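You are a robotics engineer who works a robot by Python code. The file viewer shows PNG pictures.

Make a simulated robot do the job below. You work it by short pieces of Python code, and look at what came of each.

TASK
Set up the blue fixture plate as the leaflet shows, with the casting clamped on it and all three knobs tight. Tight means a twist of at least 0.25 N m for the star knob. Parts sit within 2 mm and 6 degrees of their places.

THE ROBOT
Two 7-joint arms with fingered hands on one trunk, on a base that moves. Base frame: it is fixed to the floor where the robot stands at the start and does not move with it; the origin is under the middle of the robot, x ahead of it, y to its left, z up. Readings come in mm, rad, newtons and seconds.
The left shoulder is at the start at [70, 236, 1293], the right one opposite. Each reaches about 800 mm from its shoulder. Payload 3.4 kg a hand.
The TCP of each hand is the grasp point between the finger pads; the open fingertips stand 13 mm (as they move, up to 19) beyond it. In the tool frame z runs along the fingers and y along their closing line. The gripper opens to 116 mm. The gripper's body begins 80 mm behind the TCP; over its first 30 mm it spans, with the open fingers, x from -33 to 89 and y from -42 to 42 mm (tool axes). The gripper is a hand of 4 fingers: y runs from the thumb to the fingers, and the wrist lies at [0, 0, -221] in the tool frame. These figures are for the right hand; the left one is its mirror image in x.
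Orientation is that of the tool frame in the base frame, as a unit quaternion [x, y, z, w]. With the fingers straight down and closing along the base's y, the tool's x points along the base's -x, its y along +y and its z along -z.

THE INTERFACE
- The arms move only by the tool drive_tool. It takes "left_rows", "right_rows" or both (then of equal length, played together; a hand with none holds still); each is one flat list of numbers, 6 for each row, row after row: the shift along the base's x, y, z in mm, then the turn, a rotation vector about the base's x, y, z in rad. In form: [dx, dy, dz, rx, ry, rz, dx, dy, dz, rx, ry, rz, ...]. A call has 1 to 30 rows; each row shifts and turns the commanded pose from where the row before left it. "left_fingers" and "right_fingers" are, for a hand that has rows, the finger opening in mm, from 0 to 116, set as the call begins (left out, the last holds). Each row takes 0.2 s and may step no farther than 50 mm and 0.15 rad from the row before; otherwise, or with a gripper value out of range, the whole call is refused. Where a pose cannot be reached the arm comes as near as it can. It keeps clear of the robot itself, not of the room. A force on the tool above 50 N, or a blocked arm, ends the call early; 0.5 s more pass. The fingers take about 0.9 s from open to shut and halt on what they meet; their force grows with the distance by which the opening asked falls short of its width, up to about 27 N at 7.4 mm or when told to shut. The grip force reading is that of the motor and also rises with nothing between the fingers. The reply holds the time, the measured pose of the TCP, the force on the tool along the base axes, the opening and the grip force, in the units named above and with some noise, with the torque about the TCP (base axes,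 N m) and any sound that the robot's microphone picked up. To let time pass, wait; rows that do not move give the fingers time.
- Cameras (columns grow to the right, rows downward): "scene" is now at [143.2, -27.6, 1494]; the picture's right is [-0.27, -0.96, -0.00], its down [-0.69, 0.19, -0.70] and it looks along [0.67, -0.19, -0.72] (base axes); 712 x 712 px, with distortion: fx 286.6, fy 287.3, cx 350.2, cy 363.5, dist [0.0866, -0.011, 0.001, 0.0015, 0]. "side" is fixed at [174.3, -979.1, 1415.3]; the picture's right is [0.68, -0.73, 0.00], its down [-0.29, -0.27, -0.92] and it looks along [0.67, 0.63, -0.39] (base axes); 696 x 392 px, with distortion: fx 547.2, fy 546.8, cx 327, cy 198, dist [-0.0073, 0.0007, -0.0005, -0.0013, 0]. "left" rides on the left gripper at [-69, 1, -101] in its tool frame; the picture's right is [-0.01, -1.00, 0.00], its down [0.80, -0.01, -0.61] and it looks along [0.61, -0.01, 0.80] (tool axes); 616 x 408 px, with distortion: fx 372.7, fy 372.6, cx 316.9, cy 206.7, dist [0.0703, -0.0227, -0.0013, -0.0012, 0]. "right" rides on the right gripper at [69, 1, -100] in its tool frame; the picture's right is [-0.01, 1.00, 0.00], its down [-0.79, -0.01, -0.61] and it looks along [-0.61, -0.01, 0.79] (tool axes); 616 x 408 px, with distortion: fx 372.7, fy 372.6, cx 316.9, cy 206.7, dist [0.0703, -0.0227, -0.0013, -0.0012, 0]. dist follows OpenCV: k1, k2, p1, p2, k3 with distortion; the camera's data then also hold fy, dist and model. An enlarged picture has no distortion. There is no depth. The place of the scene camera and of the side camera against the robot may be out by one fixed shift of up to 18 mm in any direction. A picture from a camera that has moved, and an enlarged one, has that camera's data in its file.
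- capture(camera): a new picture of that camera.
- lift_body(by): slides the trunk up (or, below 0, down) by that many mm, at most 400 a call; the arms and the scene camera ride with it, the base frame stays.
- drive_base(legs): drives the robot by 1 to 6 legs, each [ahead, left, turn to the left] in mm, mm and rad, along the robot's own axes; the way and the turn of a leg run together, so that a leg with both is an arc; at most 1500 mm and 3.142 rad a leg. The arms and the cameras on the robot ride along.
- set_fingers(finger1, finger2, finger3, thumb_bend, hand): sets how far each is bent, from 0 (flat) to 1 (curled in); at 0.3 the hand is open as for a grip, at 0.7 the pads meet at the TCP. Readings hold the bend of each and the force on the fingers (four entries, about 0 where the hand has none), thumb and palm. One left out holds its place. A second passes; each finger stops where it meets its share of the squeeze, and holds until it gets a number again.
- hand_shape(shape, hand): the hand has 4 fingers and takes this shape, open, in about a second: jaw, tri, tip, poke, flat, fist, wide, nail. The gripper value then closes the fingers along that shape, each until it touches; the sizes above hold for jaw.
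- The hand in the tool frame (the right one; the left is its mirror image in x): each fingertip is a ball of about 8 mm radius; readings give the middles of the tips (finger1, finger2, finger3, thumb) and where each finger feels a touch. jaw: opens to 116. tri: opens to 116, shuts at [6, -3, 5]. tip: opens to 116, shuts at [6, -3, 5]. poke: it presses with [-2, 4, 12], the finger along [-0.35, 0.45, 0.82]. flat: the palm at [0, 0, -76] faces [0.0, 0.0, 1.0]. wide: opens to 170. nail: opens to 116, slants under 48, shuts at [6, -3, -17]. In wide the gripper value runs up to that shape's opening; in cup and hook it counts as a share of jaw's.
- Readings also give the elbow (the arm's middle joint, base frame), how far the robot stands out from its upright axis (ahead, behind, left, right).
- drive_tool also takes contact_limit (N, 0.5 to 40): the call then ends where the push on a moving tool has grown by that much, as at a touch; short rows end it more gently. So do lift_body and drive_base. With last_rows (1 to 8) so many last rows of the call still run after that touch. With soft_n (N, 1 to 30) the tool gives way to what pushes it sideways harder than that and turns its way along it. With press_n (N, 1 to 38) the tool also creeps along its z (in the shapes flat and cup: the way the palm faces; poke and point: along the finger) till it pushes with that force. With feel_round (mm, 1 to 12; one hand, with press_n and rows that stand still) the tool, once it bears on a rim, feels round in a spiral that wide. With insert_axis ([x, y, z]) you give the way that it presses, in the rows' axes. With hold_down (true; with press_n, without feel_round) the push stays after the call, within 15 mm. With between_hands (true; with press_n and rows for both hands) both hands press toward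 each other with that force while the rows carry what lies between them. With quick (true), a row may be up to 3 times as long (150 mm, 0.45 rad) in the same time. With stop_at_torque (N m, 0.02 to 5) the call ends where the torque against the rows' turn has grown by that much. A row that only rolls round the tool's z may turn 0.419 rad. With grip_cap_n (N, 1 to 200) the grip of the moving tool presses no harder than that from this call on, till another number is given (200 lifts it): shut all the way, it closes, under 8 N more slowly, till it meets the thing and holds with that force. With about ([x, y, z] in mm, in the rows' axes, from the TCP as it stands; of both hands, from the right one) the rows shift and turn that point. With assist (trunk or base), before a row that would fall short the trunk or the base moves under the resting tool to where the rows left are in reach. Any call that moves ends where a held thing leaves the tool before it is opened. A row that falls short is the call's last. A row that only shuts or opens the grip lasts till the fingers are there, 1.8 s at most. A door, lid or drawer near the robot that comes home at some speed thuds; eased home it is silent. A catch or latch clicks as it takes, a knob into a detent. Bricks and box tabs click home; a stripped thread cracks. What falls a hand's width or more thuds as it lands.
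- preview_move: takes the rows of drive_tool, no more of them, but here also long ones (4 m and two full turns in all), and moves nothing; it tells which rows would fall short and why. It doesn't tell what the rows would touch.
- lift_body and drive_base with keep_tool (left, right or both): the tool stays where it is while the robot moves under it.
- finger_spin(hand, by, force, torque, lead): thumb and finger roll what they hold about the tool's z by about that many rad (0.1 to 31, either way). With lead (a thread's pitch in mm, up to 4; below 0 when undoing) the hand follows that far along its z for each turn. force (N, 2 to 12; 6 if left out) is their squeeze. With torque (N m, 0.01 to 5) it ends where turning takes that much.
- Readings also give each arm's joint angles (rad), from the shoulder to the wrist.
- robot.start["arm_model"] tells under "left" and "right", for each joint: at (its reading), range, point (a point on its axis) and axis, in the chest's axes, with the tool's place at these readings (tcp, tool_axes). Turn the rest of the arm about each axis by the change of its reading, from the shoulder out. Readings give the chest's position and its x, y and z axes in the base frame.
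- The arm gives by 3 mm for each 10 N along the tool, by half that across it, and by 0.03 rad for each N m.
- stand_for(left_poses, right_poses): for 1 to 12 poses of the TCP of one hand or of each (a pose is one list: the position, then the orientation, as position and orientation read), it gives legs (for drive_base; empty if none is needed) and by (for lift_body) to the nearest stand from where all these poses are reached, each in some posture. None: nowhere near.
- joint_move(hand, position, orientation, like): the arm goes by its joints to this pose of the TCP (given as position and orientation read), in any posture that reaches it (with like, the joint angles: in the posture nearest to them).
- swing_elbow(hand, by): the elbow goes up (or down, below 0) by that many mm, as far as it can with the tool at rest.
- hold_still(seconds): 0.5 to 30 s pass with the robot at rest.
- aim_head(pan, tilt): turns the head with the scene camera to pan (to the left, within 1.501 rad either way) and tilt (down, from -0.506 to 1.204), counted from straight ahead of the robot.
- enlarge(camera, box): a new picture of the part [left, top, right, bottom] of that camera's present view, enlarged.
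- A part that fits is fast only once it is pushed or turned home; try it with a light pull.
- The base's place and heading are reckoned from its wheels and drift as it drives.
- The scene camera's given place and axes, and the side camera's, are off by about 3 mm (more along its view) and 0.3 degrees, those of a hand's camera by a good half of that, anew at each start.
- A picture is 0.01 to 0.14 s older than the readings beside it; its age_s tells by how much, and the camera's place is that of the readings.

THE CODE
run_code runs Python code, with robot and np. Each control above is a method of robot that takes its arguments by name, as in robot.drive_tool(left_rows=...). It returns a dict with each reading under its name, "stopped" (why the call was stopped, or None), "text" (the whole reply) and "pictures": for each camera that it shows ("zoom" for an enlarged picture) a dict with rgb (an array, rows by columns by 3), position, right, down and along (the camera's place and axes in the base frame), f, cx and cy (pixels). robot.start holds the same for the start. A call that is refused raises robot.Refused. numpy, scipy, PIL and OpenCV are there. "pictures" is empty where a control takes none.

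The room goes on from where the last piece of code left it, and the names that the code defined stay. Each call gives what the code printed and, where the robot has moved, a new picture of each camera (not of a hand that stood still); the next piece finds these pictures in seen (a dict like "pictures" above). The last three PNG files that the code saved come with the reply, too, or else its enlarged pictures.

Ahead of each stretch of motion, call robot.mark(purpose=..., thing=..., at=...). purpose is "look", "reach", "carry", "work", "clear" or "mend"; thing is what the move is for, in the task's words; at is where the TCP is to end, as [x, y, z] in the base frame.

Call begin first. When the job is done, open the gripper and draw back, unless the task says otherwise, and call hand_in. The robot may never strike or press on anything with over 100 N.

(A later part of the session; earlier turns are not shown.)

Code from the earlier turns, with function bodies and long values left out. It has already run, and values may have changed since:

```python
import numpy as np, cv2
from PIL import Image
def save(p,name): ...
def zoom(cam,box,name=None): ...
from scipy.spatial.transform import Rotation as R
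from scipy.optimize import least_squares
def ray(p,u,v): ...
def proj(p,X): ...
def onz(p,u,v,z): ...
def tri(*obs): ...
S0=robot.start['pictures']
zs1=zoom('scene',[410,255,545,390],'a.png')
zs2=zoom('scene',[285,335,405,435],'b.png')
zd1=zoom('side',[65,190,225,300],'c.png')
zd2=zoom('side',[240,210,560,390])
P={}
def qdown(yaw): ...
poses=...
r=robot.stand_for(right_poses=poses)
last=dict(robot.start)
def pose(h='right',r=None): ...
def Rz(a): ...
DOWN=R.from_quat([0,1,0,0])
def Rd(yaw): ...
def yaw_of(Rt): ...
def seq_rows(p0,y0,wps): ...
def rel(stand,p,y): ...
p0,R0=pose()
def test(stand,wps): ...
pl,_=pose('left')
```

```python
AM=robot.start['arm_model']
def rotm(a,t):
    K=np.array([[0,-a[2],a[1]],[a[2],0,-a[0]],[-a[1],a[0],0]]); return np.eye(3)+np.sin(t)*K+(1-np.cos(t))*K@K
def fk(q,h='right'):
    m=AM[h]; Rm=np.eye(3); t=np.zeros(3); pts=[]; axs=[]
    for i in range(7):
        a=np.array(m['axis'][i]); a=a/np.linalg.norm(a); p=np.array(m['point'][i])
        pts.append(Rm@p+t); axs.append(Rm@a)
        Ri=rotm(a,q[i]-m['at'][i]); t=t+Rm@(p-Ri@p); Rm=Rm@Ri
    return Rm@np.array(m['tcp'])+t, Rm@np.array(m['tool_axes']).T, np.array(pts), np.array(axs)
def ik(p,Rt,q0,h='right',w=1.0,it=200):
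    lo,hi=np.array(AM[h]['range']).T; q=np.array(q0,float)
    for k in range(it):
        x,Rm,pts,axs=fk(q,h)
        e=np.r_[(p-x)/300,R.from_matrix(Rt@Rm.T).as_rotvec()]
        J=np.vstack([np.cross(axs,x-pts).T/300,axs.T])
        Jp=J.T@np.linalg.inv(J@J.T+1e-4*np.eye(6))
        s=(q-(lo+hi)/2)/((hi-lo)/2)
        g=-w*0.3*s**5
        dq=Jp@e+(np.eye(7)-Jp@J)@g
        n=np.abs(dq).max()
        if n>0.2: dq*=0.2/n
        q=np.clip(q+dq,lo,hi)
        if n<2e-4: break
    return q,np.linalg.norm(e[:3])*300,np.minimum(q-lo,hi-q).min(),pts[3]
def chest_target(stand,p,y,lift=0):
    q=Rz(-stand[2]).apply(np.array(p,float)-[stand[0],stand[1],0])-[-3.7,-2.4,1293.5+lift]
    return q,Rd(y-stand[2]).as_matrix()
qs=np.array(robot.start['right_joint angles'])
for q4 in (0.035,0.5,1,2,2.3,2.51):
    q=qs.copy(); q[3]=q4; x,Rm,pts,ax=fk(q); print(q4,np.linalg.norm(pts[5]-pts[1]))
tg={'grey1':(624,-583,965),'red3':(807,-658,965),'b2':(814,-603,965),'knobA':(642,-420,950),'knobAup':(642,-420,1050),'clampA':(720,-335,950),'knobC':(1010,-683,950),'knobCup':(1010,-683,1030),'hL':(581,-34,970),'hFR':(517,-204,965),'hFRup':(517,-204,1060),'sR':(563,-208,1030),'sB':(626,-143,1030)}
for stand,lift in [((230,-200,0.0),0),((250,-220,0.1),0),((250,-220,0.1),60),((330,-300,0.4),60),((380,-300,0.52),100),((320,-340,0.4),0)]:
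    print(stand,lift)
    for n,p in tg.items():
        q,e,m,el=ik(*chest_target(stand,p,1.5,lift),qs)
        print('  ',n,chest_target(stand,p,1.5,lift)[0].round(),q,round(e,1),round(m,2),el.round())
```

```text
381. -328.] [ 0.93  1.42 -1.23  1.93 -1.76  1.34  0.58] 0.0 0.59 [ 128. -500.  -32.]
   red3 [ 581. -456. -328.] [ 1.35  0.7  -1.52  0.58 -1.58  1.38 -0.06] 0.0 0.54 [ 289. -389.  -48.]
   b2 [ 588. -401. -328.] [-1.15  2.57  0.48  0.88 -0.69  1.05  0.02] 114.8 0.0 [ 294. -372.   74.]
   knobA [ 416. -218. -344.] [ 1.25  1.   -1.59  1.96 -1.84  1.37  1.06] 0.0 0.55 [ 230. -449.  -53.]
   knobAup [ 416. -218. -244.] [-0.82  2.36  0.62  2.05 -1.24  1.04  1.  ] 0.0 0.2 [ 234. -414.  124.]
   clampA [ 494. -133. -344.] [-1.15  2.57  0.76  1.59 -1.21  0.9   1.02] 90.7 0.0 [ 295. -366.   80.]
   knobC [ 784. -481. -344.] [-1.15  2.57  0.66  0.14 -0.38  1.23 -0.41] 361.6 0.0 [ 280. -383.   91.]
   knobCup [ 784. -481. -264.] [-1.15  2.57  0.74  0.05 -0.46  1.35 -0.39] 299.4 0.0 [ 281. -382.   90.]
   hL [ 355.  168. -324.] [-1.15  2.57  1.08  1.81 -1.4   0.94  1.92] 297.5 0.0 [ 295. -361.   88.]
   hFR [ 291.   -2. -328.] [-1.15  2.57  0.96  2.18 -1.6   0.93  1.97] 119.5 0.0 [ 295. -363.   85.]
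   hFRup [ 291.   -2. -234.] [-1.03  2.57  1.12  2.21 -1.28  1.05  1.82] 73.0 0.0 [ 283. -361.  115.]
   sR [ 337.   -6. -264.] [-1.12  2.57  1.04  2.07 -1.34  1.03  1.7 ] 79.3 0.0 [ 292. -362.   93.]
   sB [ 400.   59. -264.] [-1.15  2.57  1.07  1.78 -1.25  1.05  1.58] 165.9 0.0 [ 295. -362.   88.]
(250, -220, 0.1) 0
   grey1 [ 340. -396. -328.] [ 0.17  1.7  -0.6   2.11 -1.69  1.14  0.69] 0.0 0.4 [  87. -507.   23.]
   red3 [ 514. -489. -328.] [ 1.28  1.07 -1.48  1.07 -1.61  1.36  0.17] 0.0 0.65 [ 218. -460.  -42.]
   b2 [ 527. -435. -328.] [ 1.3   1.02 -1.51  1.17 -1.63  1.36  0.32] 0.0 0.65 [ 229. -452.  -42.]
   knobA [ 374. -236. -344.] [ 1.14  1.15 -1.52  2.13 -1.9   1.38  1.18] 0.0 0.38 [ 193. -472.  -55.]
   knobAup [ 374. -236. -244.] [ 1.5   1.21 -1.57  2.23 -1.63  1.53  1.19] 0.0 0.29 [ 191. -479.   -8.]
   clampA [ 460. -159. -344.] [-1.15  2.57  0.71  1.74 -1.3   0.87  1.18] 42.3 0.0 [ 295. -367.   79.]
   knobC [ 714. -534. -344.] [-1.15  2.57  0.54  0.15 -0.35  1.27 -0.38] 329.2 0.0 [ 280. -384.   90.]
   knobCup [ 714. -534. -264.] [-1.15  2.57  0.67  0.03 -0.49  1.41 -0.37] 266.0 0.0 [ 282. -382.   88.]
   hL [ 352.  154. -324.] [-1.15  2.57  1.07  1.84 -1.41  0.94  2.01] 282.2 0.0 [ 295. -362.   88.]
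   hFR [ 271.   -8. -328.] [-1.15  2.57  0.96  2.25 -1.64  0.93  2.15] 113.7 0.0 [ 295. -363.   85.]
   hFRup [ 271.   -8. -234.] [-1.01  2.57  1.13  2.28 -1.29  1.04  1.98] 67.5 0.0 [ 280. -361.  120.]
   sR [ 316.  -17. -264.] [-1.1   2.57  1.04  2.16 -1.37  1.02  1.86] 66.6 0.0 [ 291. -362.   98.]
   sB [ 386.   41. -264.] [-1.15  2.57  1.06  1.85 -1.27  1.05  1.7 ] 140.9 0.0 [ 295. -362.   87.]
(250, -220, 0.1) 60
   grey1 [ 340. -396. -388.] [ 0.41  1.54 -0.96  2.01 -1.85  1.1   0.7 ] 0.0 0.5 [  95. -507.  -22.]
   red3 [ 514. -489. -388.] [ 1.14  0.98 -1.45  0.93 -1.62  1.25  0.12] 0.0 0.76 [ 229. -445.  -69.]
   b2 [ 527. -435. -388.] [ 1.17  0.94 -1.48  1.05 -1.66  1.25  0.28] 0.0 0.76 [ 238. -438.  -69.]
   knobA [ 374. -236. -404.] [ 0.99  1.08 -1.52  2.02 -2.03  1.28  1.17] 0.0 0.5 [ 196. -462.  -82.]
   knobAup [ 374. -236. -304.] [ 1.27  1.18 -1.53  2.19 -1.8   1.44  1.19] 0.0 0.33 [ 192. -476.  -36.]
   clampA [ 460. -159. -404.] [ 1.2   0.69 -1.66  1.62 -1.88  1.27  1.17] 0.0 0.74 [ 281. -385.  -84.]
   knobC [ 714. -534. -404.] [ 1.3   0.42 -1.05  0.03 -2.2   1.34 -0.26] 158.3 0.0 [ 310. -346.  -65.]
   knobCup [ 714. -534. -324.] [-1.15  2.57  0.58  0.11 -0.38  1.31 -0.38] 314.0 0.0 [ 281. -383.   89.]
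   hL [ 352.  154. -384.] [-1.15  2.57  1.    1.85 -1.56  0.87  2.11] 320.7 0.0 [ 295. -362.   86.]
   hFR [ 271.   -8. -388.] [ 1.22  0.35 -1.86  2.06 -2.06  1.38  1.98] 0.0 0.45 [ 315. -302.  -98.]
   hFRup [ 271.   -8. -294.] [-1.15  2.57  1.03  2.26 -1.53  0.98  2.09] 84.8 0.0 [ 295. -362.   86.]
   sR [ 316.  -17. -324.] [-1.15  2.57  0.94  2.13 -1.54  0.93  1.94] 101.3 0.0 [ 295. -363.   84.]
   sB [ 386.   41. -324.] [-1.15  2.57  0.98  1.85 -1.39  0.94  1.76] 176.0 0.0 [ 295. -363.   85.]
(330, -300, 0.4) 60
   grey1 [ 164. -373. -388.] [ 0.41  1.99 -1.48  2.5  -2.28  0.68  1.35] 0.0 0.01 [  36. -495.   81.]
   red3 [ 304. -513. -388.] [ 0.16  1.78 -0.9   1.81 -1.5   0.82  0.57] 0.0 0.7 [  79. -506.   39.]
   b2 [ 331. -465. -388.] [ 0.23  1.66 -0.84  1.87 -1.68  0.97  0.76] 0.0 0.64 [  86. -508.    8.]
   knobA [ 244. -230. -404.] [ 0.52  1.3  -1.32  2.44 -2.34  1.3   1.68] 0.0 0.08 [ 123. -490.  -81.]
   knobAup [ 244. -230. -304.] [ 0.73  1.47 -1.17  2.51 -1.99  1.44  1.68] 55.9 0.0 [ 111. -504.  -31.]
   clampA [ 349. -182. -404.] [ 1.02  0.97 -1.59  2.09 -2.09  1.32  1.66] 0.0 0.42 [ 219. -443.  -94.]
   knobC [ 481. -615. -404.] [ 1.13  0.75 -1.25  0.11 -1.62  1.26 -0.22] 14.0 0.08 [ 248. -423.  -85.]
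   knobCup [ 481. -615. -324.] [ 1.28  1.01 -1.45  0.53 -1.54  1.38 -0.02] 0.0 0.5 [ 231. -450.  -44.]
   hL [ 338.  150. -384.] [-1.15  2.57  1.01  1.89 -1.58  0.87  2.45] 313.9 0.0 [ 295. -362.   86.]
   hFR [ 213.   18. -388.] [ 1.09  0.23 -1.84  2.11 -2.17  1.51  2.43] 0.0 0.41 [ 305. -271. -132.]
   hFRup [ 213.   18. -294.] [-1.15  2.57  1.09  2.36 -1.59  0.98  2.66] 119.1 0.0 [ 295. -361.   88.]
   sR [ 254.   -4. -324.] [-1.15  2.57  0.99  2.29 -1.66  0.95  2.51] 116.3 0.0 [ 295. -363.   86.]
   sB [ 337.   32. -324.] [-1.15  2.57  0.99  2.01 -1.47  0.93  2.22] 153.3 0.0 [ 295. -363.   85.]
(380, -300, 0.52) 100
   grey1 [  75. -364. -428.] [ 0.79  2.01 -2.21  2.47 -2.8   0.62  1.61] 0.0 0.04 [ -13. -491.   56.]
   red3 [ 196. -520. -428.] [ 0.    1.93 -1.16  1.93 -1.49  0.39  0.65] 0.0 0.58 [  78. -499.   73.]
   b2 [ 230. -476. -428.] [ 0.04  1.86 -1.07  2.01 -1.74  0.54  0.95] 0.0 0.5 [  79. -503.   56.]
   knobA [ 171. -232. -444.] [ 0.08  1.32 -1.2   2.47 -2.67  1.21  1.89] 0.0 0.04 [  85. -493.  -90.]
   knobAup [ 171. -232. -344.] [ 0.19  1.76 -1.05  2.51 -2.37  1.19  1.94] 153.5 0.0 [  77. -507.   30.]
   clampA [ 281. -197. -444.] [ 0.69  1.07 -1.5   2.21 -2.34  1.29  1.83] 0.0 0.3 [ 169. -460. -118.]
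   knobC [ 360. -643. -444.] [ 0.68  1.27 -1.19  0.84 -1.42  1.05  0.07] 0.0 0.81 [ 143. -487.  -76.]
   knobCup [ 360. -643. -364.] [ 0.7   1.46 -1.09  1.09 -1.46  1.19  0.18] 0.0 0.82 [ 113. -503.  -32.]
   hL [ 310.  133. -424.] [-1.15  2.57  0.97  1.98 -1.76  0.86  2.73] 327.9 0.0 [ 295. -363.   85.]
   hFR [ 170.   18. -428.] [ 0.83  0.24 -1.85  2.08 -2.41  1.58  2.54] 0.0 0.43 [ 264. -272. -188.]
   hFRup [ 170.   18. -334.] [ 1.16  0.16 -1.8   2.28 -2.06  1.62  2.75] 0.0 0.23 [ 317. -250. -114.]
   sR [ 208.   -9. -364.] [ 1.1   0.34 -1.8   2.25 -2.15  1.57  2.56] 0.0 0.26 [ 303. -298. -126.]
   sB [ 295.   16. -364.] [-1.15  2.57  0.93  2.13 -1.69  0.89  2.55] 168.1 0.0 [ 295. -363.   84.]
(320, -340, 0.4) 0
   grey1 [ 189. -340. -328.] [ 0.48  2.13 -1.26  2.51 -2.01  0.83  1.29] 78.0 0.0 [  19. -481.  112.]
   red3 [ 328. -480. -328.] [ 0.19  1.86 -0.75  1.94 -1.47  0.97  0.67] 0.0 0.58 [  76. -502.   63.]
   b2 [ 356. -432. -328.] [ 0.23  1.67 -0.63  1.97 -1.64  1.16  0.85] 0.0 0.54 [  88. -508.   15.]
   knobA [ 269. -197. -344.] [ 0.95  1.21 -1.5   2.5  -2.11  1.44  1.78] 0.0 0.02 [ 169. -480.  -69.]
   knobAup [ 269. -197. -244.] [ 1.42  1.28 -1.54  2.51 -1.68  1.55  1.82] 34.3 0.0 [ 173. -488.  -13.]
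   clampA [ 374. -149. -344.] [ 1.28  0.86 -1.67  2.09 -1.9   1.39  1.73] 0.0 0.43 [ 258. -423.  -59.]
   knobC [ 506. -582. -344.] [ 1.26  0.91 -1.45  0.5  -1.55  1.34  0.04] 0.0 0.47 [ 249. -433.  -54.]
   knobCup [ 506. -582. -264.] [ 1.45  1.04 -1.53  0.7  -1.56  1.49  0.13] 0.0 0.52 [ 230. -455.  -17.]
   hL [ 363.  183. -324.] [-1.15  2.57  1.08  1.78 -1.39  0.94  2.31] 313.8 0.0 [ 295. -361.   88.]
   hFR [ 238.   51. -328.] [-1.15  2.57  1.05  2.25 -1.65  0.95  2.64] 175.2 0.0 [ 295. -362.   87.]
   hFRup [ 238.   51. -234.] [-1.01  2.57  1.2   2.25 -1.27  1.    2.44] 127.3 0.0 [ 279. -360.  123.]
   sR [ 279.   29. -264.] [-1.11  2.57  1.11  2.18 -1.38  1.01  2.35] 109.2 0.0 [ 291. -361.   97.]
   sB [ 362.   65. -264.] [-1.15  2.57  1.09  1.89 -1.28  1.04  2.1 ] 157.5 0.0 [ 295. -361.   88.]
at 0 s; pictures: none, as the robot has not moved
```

```python
from scipy.spatial.transform import Slerp
def upd(r):
    global last
    d=dict(last); d.update(r); last=d
    return r
def show(r,h='right'):
    upd(r); p,Rt=pose(h)
    z=Rt.apply([0,0,1])
    print('t',r.get('t'),'p',p,'yaw %.3f'%yaw_of(Rt),'tilt',(z[:2]*1000).round(),'F',last[h+'_wrist_force'],'T',last[h+'_wrist_torque'],'gap',last[h+'_finger_gap'],'gf',last[h+'_finger_force'],'stop',r.get('stopped'))
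    ex={k:v for k,v in r.items() if k not in robot.start and k not in ('pictures','text')}
    if ex: print('   ',ex)
    return r
def wrap(a): return (a+np.pi)%(2*np.pi)-np.pi
def plan(wps,h='right',v=45,w=0.14,blend=35,ease=True,start=None):
    """wps: list of (pos, yaw or Rotation or None); rounded corners; returns rows"""
    p0,R0=start or pose(h)
    Ps=[p0];Rs=[R0]
    for p,y in wps:
        Ps.append(np.array(p,float)); Rs.append(Rs[-1] if y is None else (y if isinstance(y,R) else Rd(y)))
    # dense samples with cost = rows needed
    segs=[]
    for i in range(len(Ps)-1):
        rv=(Rs[i+1]*Rs[i].inv()).as_rotvec()
        segs.append(np.r_[Ps[i+1]-Ps[i],rv])
    K=np.vstack([np.zeros(6),np.cumsum(segs,0)])
    L=[max(np.linalg.norm(s[:3]),np.linalg.norm(s[3:])*v/w,1e-6) for s in segs]
    pts=[K[0]]
    for i in range(1,len(K)-1):
        b=min(blend,L[i-1]*0.5,L[i]*0.5)
        a=K[i]-segs[i-1]*b/L[i-1]; c=K[i]+segs[i]*b/L[i]
        for t in np.linspace(0,1,12): pts.append((1-t)**2*a+2*t*(1-t)*K[i]+t*t*c)
    pts.append(K[-1]); pts=np.array(pts)
    d=np.diff(pts,axis=0); c=np.maximum(np.linalg.norm(d[:,:3],axis=1)/v,np.linalg.norm(d[:,3:],axis=1)/w)+1e-9
    s=np.r_[0,np.cumsum(c)]; T=s[-1]
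    n=max(1,int(np.ceil(T+(1.5 if ease and T>1 else 0))))
    while True:
        wt=np.ones(n)
        if ease and n>=3: wt[0]=0.5; wt[-1]=0.3
        if ease and n>=5: wt[-2]=0.7
        if T/wt.sum()<=1.0: break
        n+=1
    ss=np.r_[0,np.cumsum(wt)]/wt.sum()*T
    Q=np.stack([np.interp(ss,s,pts[:,j]) for j in range(6)],1)
    rows=np.diff(Q,axis=0)
    # make the net rotation exact
    Rc=R0
    for r_ in rows: Rc=R.from_rotvec(r_[3:])*Rc
    rows[-1,3:]=((Rs[-1]*Rc.inv())*R.from_rotvec(rows[-1,3:])).as_rotvec()
    return rows
def flat(rows): return [float(x) for x in np.array(rows,float).ravel()]
def run(rows,h='right',fingers=None,**kw):
    rows=np.array(rows,float).reshape(-1,6)
    for i in range(0,len(rows),30):
        a={h+'_rows':flat(rows[i:i+30])}
        if fingers is not None: a[h+'_fingers']=float(fingers)
        r=show(robot.drive_tool(**a,**kw),h)
        if r['stopped']: break
    return r
def go(wps,h='right',fingers=None,v=45,w=0.14,blend=35,**kw):
    return run(plan(wps,h,v,w,blend),h,fingers,**kw)
rows=plan([((400,200,1160),0.8),((335,400,1110),np.pi/2)],'left',blend=120)
print(len(rows)); pv=robot.preview_move(left_rows=flat(rows)); print(pv['text'])
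qg=np.array([1.2,1.0,-1.5,1.6,-1.8,1.3,1.0])
for stand,lift in [((230,-200,0.15),50),((330,-320,0.4),30)]:
    print(stand,lift)
    for n,p in tg.items():
        q,e,m,el=ik(*chest_target(stand,p,1.5,lift),qg)
        print('  ',n,chest_target(stand,p,1.5,lift)[0].round(),q,round(e,1),round(m,2),el.round())
if 'fall short' not in pv['text']:
    robot.mark(purpose='clear',thing='left hand away from the fixture plate and leaflet',at=[335,400,1110])
    run(rows,'left')
```

```text
13
every row is in reach
left fingertips at the last pose, as now bent (base frame): [[268.0, 420.0, 1106.0], [268.0, 382.0, 1106.0], [400.0, 382.0, 1106.0], [400.0, 420.0, 1106.0]]
(230, -200, 0.15) 50
   grey1 [ 336. -435. -378.] [ 0.33  1.63 -0.88  1.96 -1.74  1.04  0.61] 0.0 0.56 [  86. -508.    2.]
   red3 [ 506. -537. -378.] [ 1.16  0.98 -1.44  0.78 -1.58  1.26  0.  ] 0.0 0.74 [ 230. -446.  -65.]
   b2 [ 521. -483. -378.] [ 1.18  0.97 -1.47  0.93 -1.62  1.26  0.18] 0.0 0.74 [ 233. -443.  -64.]
   knobA [ 378. -277. -393.] [ 0.95  1.19 -1.45  2.01 -1.98  1.26  1.09] 0.0 0.5 [ 173. -478.  -70.]
   knobAup [ 378. -277. -293.] [ 1.23  1.3  -1.45  2.17 -1.76  1.45  1.1 ] 0.0 0.35 [ 164. -490.  -30.]
   clampA [ 468. -204. -393.] [ 1.2   0.8  -1.62  1.63 -1.86  1.28  1.1 ] 0.0 0.73 [ 264. -410.  -77.]
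   knobC [ 703. -592. -393.] [ 1.25  0.51 -1.47  0.03 -1.54  1.32 -0.27] 177.0 0.0 [ 295. -369.  -73.]
   knobCup [ 703. -592. -313.] [ 1.4   0.52 -1.48  0.03 -1.61  1.42 -0.27] 155.2 0.0 [ 302. -372.  -39.]
   hL [ 376.  114. -373.] [ 1.29 -0.11 -1.76  1.33 -1.81  1.35  1.71] 0.0 0.3 [ 324. -177.  -79.]
   hFR [ 287.  -44. -378.] [ 1.23  0.5  -1.82  2.13 -2.05  1.39  1.93] 0.0 0.38 [ 304. -341.  -90.]
   hFRup [ 287.  -44. -283.] [ 1.58  0.5  -1.81  2.27 -1.71  1.38  2.  ] 0.0 0.24 [ 320. -341.   -2.]
   sR [ 332.  -55. -313.] [ 1.47  0.55 -1.79  2.12 -1.79  1.39  1.82] 0.0 0.39 [ 313. -353.  -31.]
   sB [ 404.   -0. -313.] [ 1.49  0.31 -1.77  1.72 -1.68  1.36  1.66] 0.0 0.65 [ 335. -290.  -25.]
(330, -320, 0.4) 30
   grey1 [ 172. -354. -358.] [ 0.42  2.07 -1.38  2.51 -2.19  0.74  1.34] 45.6 0.0 [  29. -488.   99.]
   red3 [ 311. -495. -358.] [ 0.21  1.84 -0.87  1.9  -1.5   0.88  0.63] 0.0 0.61 [  75. -504.   54.]
   b2 [ 339. -447. -358.] [ 0.3   1.68 -0.82  1.95 -1.67  1.05  0.81] 0.0 0.56 [  83. -508.   16.]
   knobA [ 252. -211. -374.] [ 0.73  1.26 -1.42  2.49 -2.24  1.38  1.74] 0.0 0.02 [ 144. -486.  -78.]
   knobAup [ 252. -211. -274.] [ 1.1   1.39 -1.38  2.51 -1.85  1.52  1.76] 54.0 0.0 [ 139. -498.  -29.]
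   clampA [ 357. -163. -374.] [ 1.14  0.92 -1.63  2.11 -2.01  1.37  1.72] 0.0 0.4 [ 238. -434.  -79.]
   knobC [ 489. -597. -374.] [ 1.18  0.89 -1.42  0.41 -1.52  1.29 -0.04] 0.0 0.37 [ 248. -429.  -69.]
   knobCup [ 489. -597. -294.] [ 1.35  1.08 -1.48  0.71 -1.56  1.43  0.1 ] 0.0 0.58 [ 219. -461.  -30.]
   hL [ 346.  168. -354.] [ 1.28 -0.29 -1.73  1.21 -1.8   1.4   2.01] 0.0 0.11 [ 310. -129.  -76.]
   hFR [ 221.   36. -358.] [ 1.22  0.15 -1.82  2.09 -2.02  1.49  2.47] 0.0 0.42 [ 323. -249. -100.]
   hFRup [ 221.   36. -264.] [ 1.75  0.09 -1.81  2.2  -1.55  1.28  2.55] 0.0 0.31 [ 339. -231.   44.]
   sR [ 262.   15. -294.] [ 1.56  0.24 -1.81  2.16 -1.72  1.37  2.4 ] 0.0 0.36 [ 339. -273.   -9.]
   sB [ 345.   50. -294.] [ 1.57  0.15 -1.79  1.8  -1.62  1.36  2.13] 0.0 0.55 [ 342. -247.   -6.]
t 4.2 p [ 334.   400.6 1110. ] yaw 1.571 tilt [1. 1.] F [0.3, 1.0, 0.2] T [0.01, 0.04, -0.01] gap 116.0 gf 0.0 stop None
    {"left joints allow a turn about the tool's z of": [3.316, -2.443]}
at 4 s; pictures: scene, left, side
```

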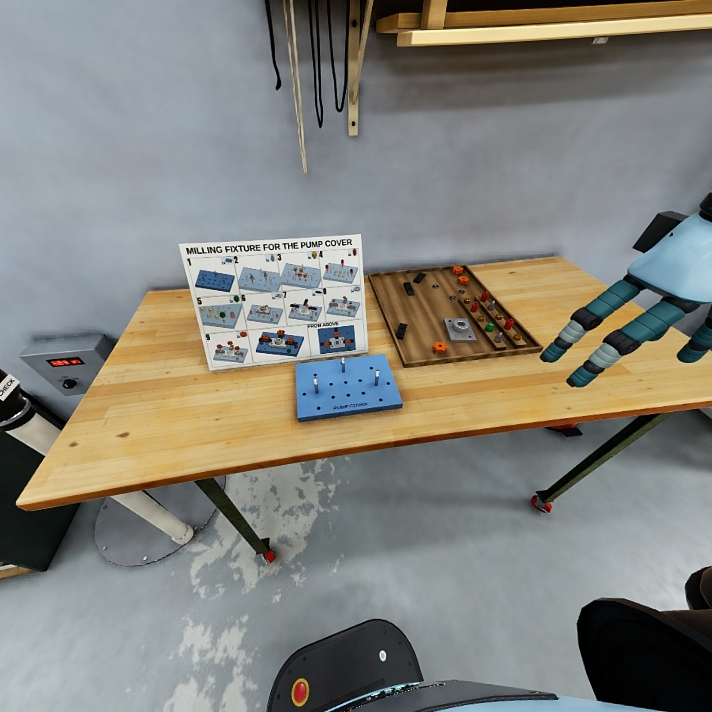

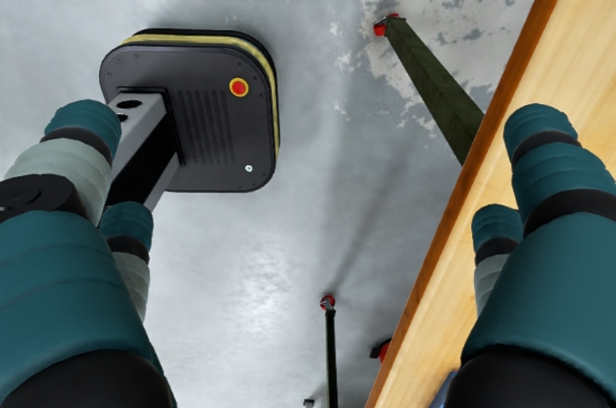

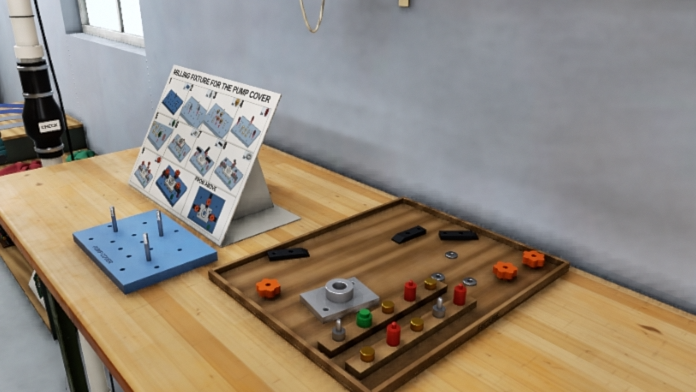

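```python
zoom('scene',[182,235,282,335],'a.png');zoom('scene',[270,232,370,332],'b.png');zoom('scene',[250,280,368,398],'c.png')
```

```text
at 4 s; pictures: a.png, b.png, c.png
```

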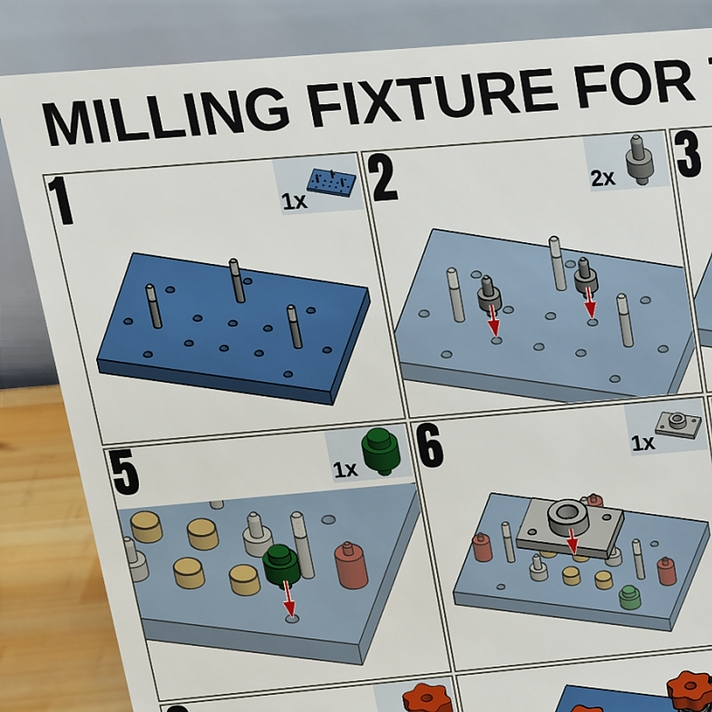

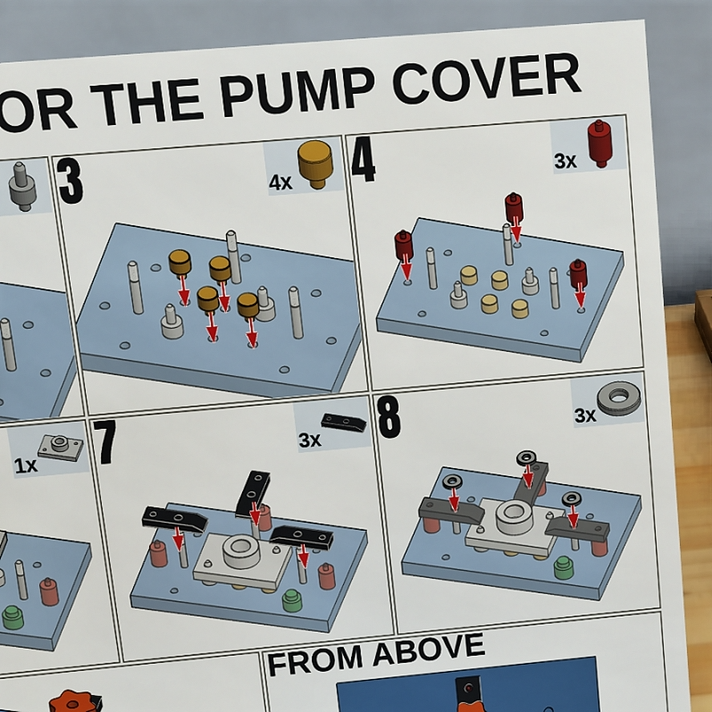

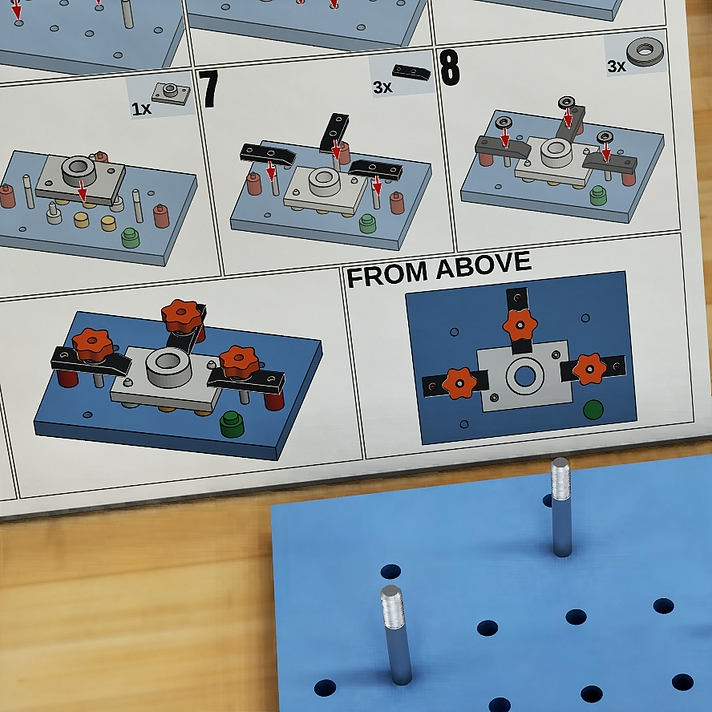

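```python
from scipy import ndimage as ndi
def zoom_at(cam,X,half=None,name=None,mag=6):
    p=robot.capture(camera=cam)['pictures'][cam]
    u,v=proj(p,X)[0]; H,W=p['rgb'].shape[:2]
    hw,hh=W/mag/2,H/mag/2
    u=np.clip(u,hw,W-hw); v=np.clip(v,hh,H-hh)
    return zoom(cam,[round(u-hw),round(v-hh),round(u+hw),round(v+hh)],name)
def dark_centre(p,X,rad_mm=7):
    u,v=proj(p,X)[0]; d=np.linalg.norm(np.array(X)-p['position']); r=int(rad_mm*p['f']/d)+2
    g=p['rgb'].astype(float)[:,:,2]; H,W=g.shape
    u0,v0=int(round(u)),int(round(v))
    if u0-r<0 or v0-r<0 or u0+r>=W or v0+r>=H: return None
    w=g[v0-r:v0+r+1,u0-r:u0+r+1]; bg=np.percentile(w,70); lo=np.percentile(w,3)
    m=w<bg-0.35*(bg-lo)
    lab,n=ndi.label(ndi.binary_fill_holes(m))
    if n==0: return None
    sz=ndi.sum(lab>0,lab,range(1,n+1)); k=np.argmax(sz)+1; mm=lab==k
    if mm[0].any() or mm[-1].any() or mm[:,0].any() or mm[:,-1].any(): return None
    ys,xs=np.nonzero(mm); ev=np.linalg.eigvalsh(np.cov(xs,ys))
    return xs.mean()+u0-r,ys.mean()+v0-r,4*np.sqrt(ev[1])*d/p['f']
HOL={'f1':(-40,36),'f2':(-40,0),'f3':(-40,-36),'b1':(0,36),'b2':(0,0),'b3':(0,-36),'hL':(-20,103),'hR':(-20,-103),'hB':(67,0),'hFL':(-66,72),'hFR':(-66,-72),'hBL':(36,72),'hBR':(36,-72)}
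STUD={'sL':(-20,72),'sR':(-20,-72),'sB':(36,0)}
PL=np.array([590.3,-139.0,953.5,-0.108])
def pl(uv,h=0,PLx=None):
    Q=PL if PLx is None else PLx
    return Q[:3]+Rz(Q[3]).apply([uv[0],uv[1],h])
A=zoom_at('scene',pl((0,0)),name='a.png'); B=zoom_at('side',pl((0,0)),mag=4.6,name='b.png')
for n,uv in HOL.items():
    a=dark_centre(A,pl(uv),8); b=dark_centre(B,pl(uv),8)
    s=n
    if a: s+=' scene %s d%.1f'%(Rz(-PL[3]).apply(onz(A,a[0],a[1],PL[2])-PL[:3])[:2],a[2])
    if b: s+=' side %s d%.1f'%(Rz(-PL[3]).apply(onz(B,b[0],b[1],PL[2])-PL[:3])[:2],b[2])
    if a and b: s+=' z %.1f'%tri((A,*a[:2]),(B,*b[:2]))[0][2]
    print(s)
C=zoom_at('side',(670,-610,965),name='c.png')
```

```text
f1 scene [-40.25  36.47] d8.7 side [-40.28  36.09] d9.7 z 953.3
f2 scene [-40.27   0.22] d8.6 side [-40.3    0.17] d9.8 z 953.5
f3 scene [-40.25 -35.95] d8.6 side [-40.17 -35.74] d9.7 z 953.6
b1 scene [-0.1  36.41] d8.7 side [-0.53 36.12] d9.3 z 953.5
b2 scene [-0.11  0.27] d8.7
b3 scene [ -0.1  -35.95] d8.7
hL scene [-20.18 102.8 ] d8.9
hR scene [ -20.18 -102.31] d8.7 side [ -20.18 -101.57] d9.3 z 953.9
hB side [66.21  0.22] d9.2
hFL scene [-66.41  72.66] d8.8 side [-66.26  72.05] d10.1 z 953.2
hFR scene [-66.37 -72.18] d8.8 side [-66.01 -71.71] d9.8 z 953.7
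hBL scene [37.07 72.6 ] d8.8 side [36.3  71.99] d9.5 z 953.4
hBR scene [ 37.01 -72.16] d8.7 side [ 36.48 -71.64] d9.3 z 953.9
at 4 s; pictures: a.png, b.png, c.png
```

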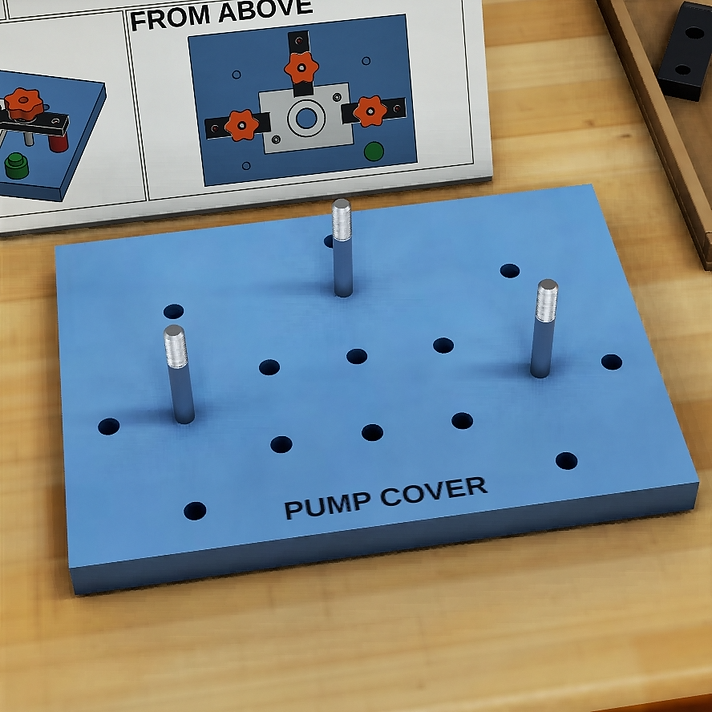

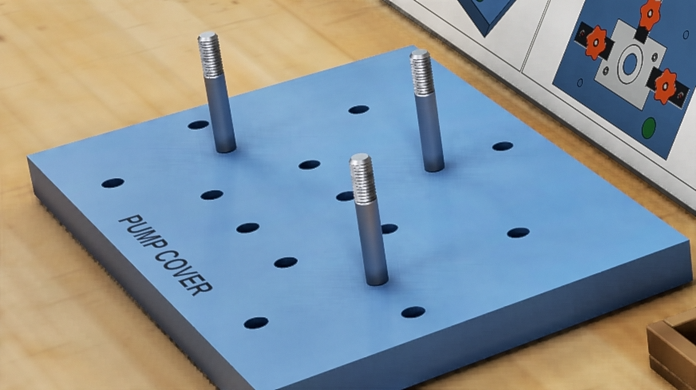

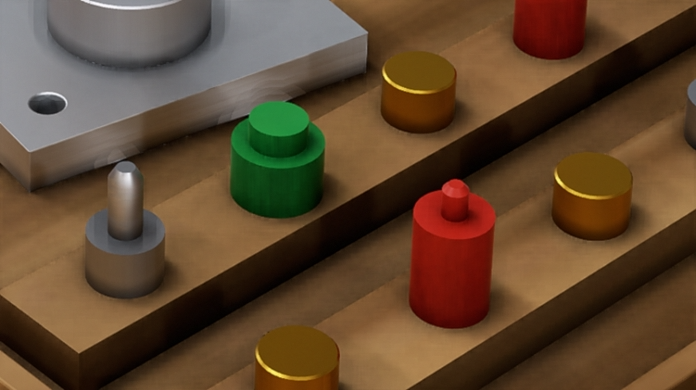

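```python
HOL.update({'hL':(-20,102),'hR':(-20,-102),'hB':(66.5,0),'hBL':(36.5,72),'hBR':(36.5,-72)}); STUD['sB']=(36.5,0)
PL0=np.array([590.15,-138.8,953.5,-0.108]); PL=PL0.copy()
robot.mark(purpose='reach',thing='grey locating pin in the tray',at=[560,-535,1315])
r=show(robot.drive_base(legs=[[225,-200,0.1]])); print(r['robot x, y, heading'])
r=show(robot.lift_body(by=50))
r=show(robot.hand_shape(shape='tip',hand='right')); print(r['text'])
```

```text
t 6.7 p [ 567.3 -525.9 1265.5] yaw 0.106 tilt [-2.  2.] F [-0.1, -0.2, -0.1] T [0.04, 0.0, -0.01] gap 115.8 gf 0.1 stop None
[234.7, -183.1, 0.103]
t 7.9 p [ 566.8 -522.9 1316.4] yaw 0.106 tilt [-2.  2.] F [0.2, -0.7, -0.7] T [-0.02, 0.01, 0.01] gap 115.8 gf 0.1 stop None
t 8.8 p [ 566.6 -523.  1316.7] yaw 0.106 tilt [-2.  2.] F [0.3, -0.2, -0.3] T [0.0, -0.02, 0.04] gap 115.8 gf 0.1 stop None
t: 8.8
left_position: [526.6, 248.9, 1159.7]
left_orientation: [0.744, -0.668, 0.0, 0.0]
left_wrist_force: [-0.2, -0.4, 0.0]
left_wrist_torque: [0.01, 0.01, 0.02]
left_finger_gap: 116.0
left_finger_force: 0.0
left_shape: jaw
left_bend: [0.3, 0.3, 0.3, 0.3]
left_finger forces: [0.1, 0.0, 0.1, 0.0, 0.0, 0.1]
left_fingertips: [[-19.4, 65.9, 5.2], [18.9, 66.1, 5.0], [18.6, -66.0, 5.0], [-18.8, -66.6, 5.0]]
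left_joint angles: [1.813, 1.738, -1.644, 2.203, -1.506, 1.726, 0.473]
left_elbow: [236.8, 329.2, 1329.9]
right_position: [566.6, -523.0, 1316.7]
right_orientation: [-0.053, 0.999, 0.001, -0.001]
right_wrist_force: [0.3, -0.2, -0.3]
right_wrist_torque: [0.0, -0.02, 0.04]
right_finger_gap: 115.8
right_finger_force: 0.1
right_shape: tip
right_bend: [0.3, 0.3, 0.3, 0.3]
right_finger forces: [0.1, 0.0, 0.1, 0.0, 0.0, 0.1]
right_fingertips: [[19.0, 65.4, 4.4], [-18.0, 65.9, 5.5], [-19.1, -66.2, 4.0], [19.1, -66.2, 5.1]]
right_joint angles: [0.691, 1.827, -0.077, 2.138, -1.028, 1.965, 2.149]
right_elbow: [335.7, -677.0, 1408.3]
trunk travel left (down, up): [-847.0, 93.0]
robot x, y, heading: [234.7, -183.1, 0.103]
stands out: [411.0, 263.0, 573.0, 573.0]
chest position: [235.9, -184.8, 1338.4]
chest axes: [[0.9945, 0.1046, -0.0011], [-0.1046, 0.9945, -0.0001], [0.0011, 0.0002, 1.0]]
head pan, tilt: [-0.272, 0.794]
at 9 s; pictures: scene, right, left, side
```

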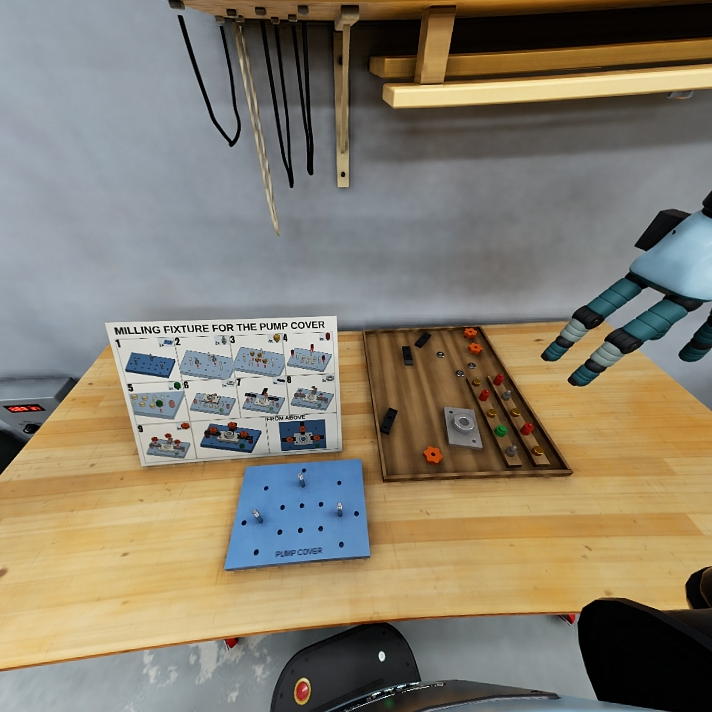

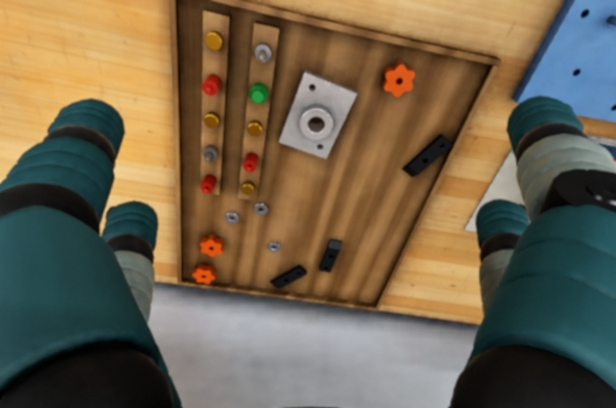

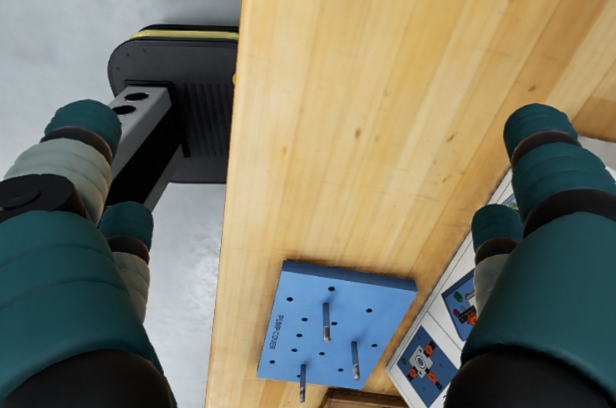

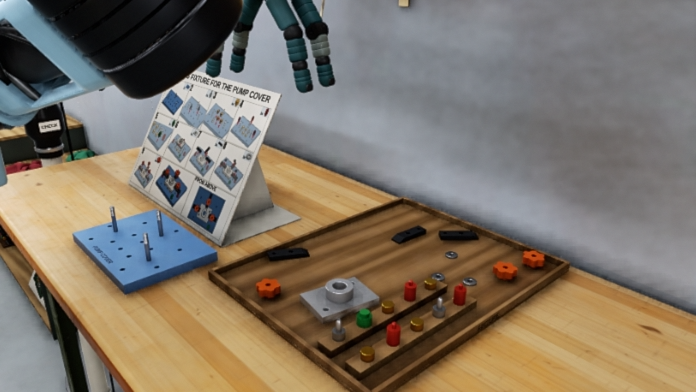

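```python
def fit_plate(pics,Q0,names=None,fixz=False,verbose=True,rad=9):
    Q=np.array(Q0,float)
    for it in range(2):
        obs=[]
        for p in pics:
            for n in (names or HOL):
                a=dark_centre(p,pl(HOL[n],0,Q),rad if it==0 else 7)
                if a and 7.8<a[2]<10.8: obs.append((p,n,a[:2]))
        if len(obs)<2: print('too few',len(obs)); return None
        def res(x):
            x=x.copy()
            if fixz: x[2]=Q0[2]
            o=[]
            for p,n,a in obs:
                X=pl(HOL[n],0,x); o+=list((proj(p,X)[0]-a)*np.linalg.norm(X-p['position'])/p['f'])
            return np.array(o)
        s=least_squares(res,Q,loss='soft_l1',f_scale=0.2,x_scale=[1,1,1,0.01]); Q=s.x
        if fixz: Q[2]=Q0[2]
    if verbose: print(Q[:3],'%.4f'%Q[3],'n',len(obs),'rms %.2f'%np.sqrt(np.mean(s.fun**2)),[o[1] for o in obs])
    return Q
A=zoom_at('scene',pl((0,0)),mag=4.5,name='a.png'); Lf=zoom_at('left',pl((0,0)),mag=3,name='b.png')
for p in (A,Lf):
    im=p['rgb'].copy()
    for n,uv in HOL.items():
        u,v=proj(p,pl(uv))[0]; cv2.circle(im,(int(u),int(v)),2,(255,0,0),-1)
    Image.fromarray(im).save('a.png' if p is A else 'b.png')
Qa=fit_plate([A],PL,rad=15); Ql=fit_plate([Lf],PL,rad=15)
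```

```text
[ 587.04 -137.17  957.17] -0.1067 n 7 rms 0.17 ['b1', 'b2', 'b3', 'hR', 'hB', 'hBL', 'hBR']
[ 586.47 -134.96  959.  ] -0.1020 n 11 rms 0.15 ['f1', 'f2', 'f3', 'b1', 'b3', 'hL', 'hB', 'hFL', 'hFR', 'hBL', 'hBR']
at 9 s; pictures: a.png, b.png
```

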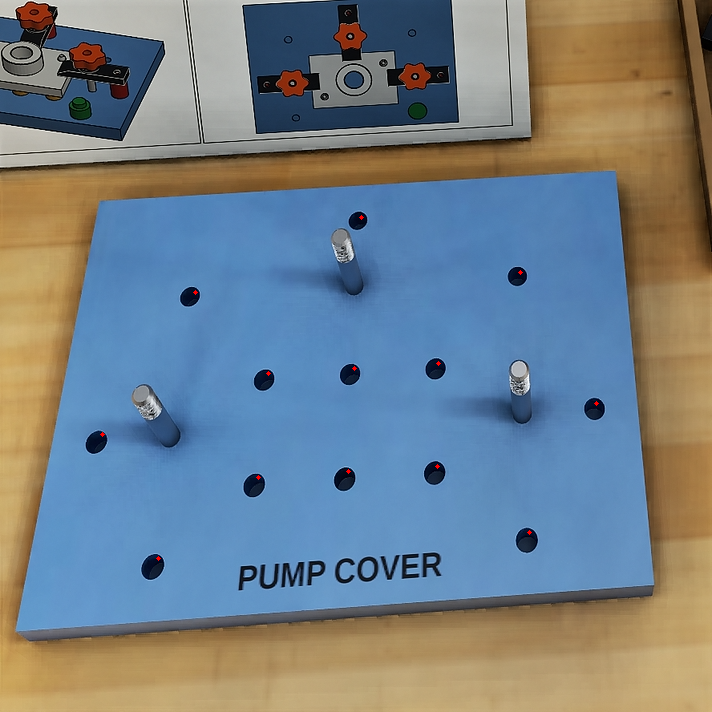

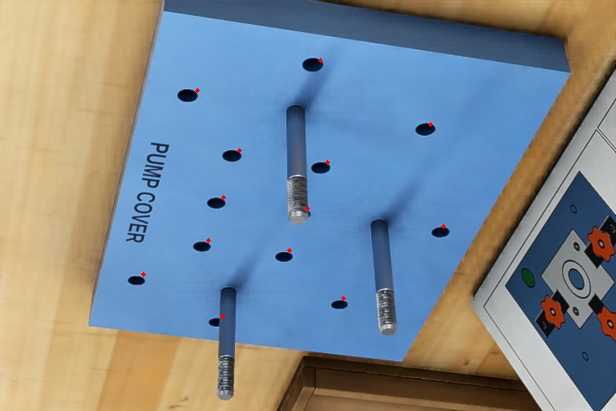

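```python
p0,R0=pose(); y0=yaw_of(R0)
for yw in (1.46,2.25,3.03):
    w=[((620,-583,1080),yw),((620,-583,965),yw),((620,-583,1060),yw),((551,-96,1060),yw),((551,-96,965),yw),((551,-96,1060),yw),((811,-600,1050),yw),((811,-600,965),yw),((811,-600,1050),yw),((578,-32,1050),yw),((578,-32,975),yw),((578,-32,1050),yw),((514,-202,1050),yw),((514,-202,965),yw)]
    print(yw,robot.preview_move(right_rows=seq_rows(p0,y0,w))['text'][:300])
```

```text
1.46 every row is in reach
right fingertips at the last pose, as now bent (base frame): [[445.0, -215.0, 961.0], [449.0, -177.0, 961.0], [580.0, -192.0, 960.0], [576.0, -229.0, 961.0]]
2.25 every row is in reach
right fingertips at the last pose, as now bent (base frame): [[473.0, -259.0, 961.0], [449.0, -230.0, 961.0], [552.0, -147.0, 960.0], [576.0, -177.0, 961.0]]
3.03 every row is in reach
right fingertips at the last pose, as now bent (base frame): [[524.0, -271.0, 961.0], [486.0, -267.0, 961.0], [501.0, -135.0, 960.0], [539.0, -140.0, 961.0]]
at 9 s; pictures: scene, side
```

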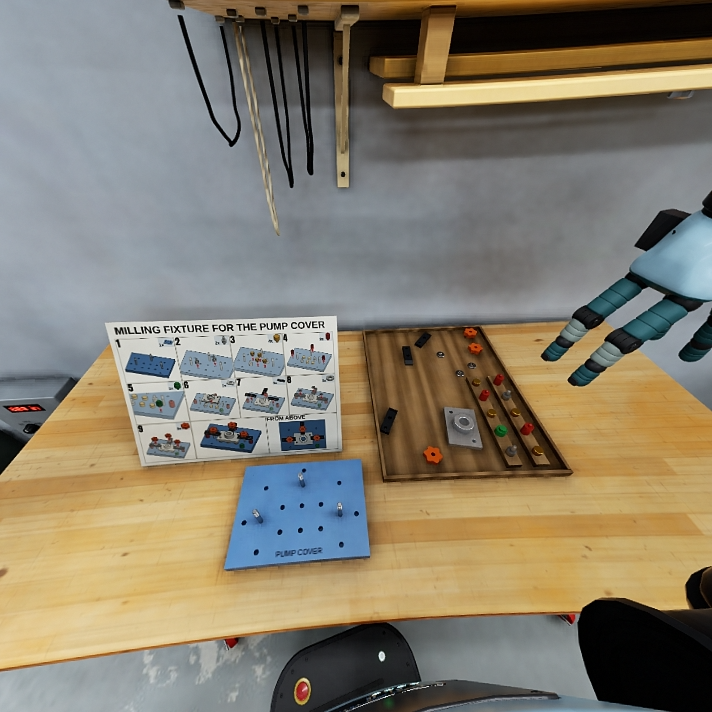

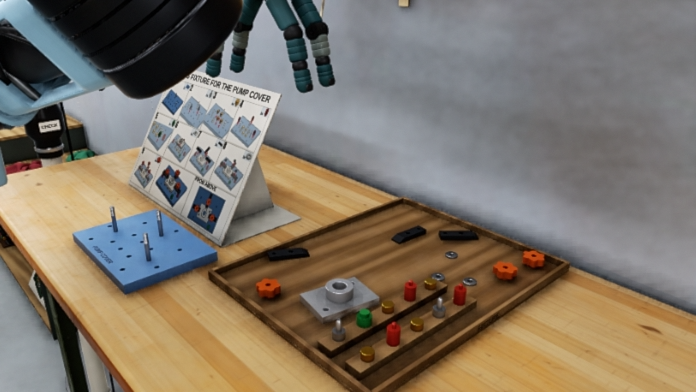

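```python
robot.mark(purpose='reach',thing='first grey locating pin',at=[621,-580,967])
r=go([((610,-572,1150),1.0),((618,-578,1060),1.46)],fingers=32,blend=80)
for k in ('right_bend','right_fingertips','right_joint angles','right_elbow','chest position'): print(k,r[k])
p,Rt=pose()
zoom_at('side',p+[0,0,20],mag=2.5,name='a.png'); zoom_at('scene',p+[0,0,20],mag=3.5,name='b.png')
```

```text
t 12.4 p [ 616.4 -580.2 1059.3] yaw 1.458 tilt [ 3. -0.] F [0.3, -0.4, 0.1] T [0.01, -0.01, 0.0] gap 31.6 gf 0.0 stop None
    {"right joints allow a turn about the tool's z of": [2.443, -3.491]}
right_bend [0.59, 0.59, 0.59, 0.59]
right_fingertips [[19.0, 23.8, 5.4], [-19.1, 22.1, 5.0], [-19.8, -23.9, 4.8], [18.6, -23.1, 5.1]]
right_joint angles [0.599, 1.812, -0.911, 2.105, -1.546, 1.21, 0.579]
right_elbow [346.8, -684.3, 1388.3]
chest position [237.0, -184.8, 1340.6]
at 12 s; pictures: scene, right, side, a.png, b.png
```

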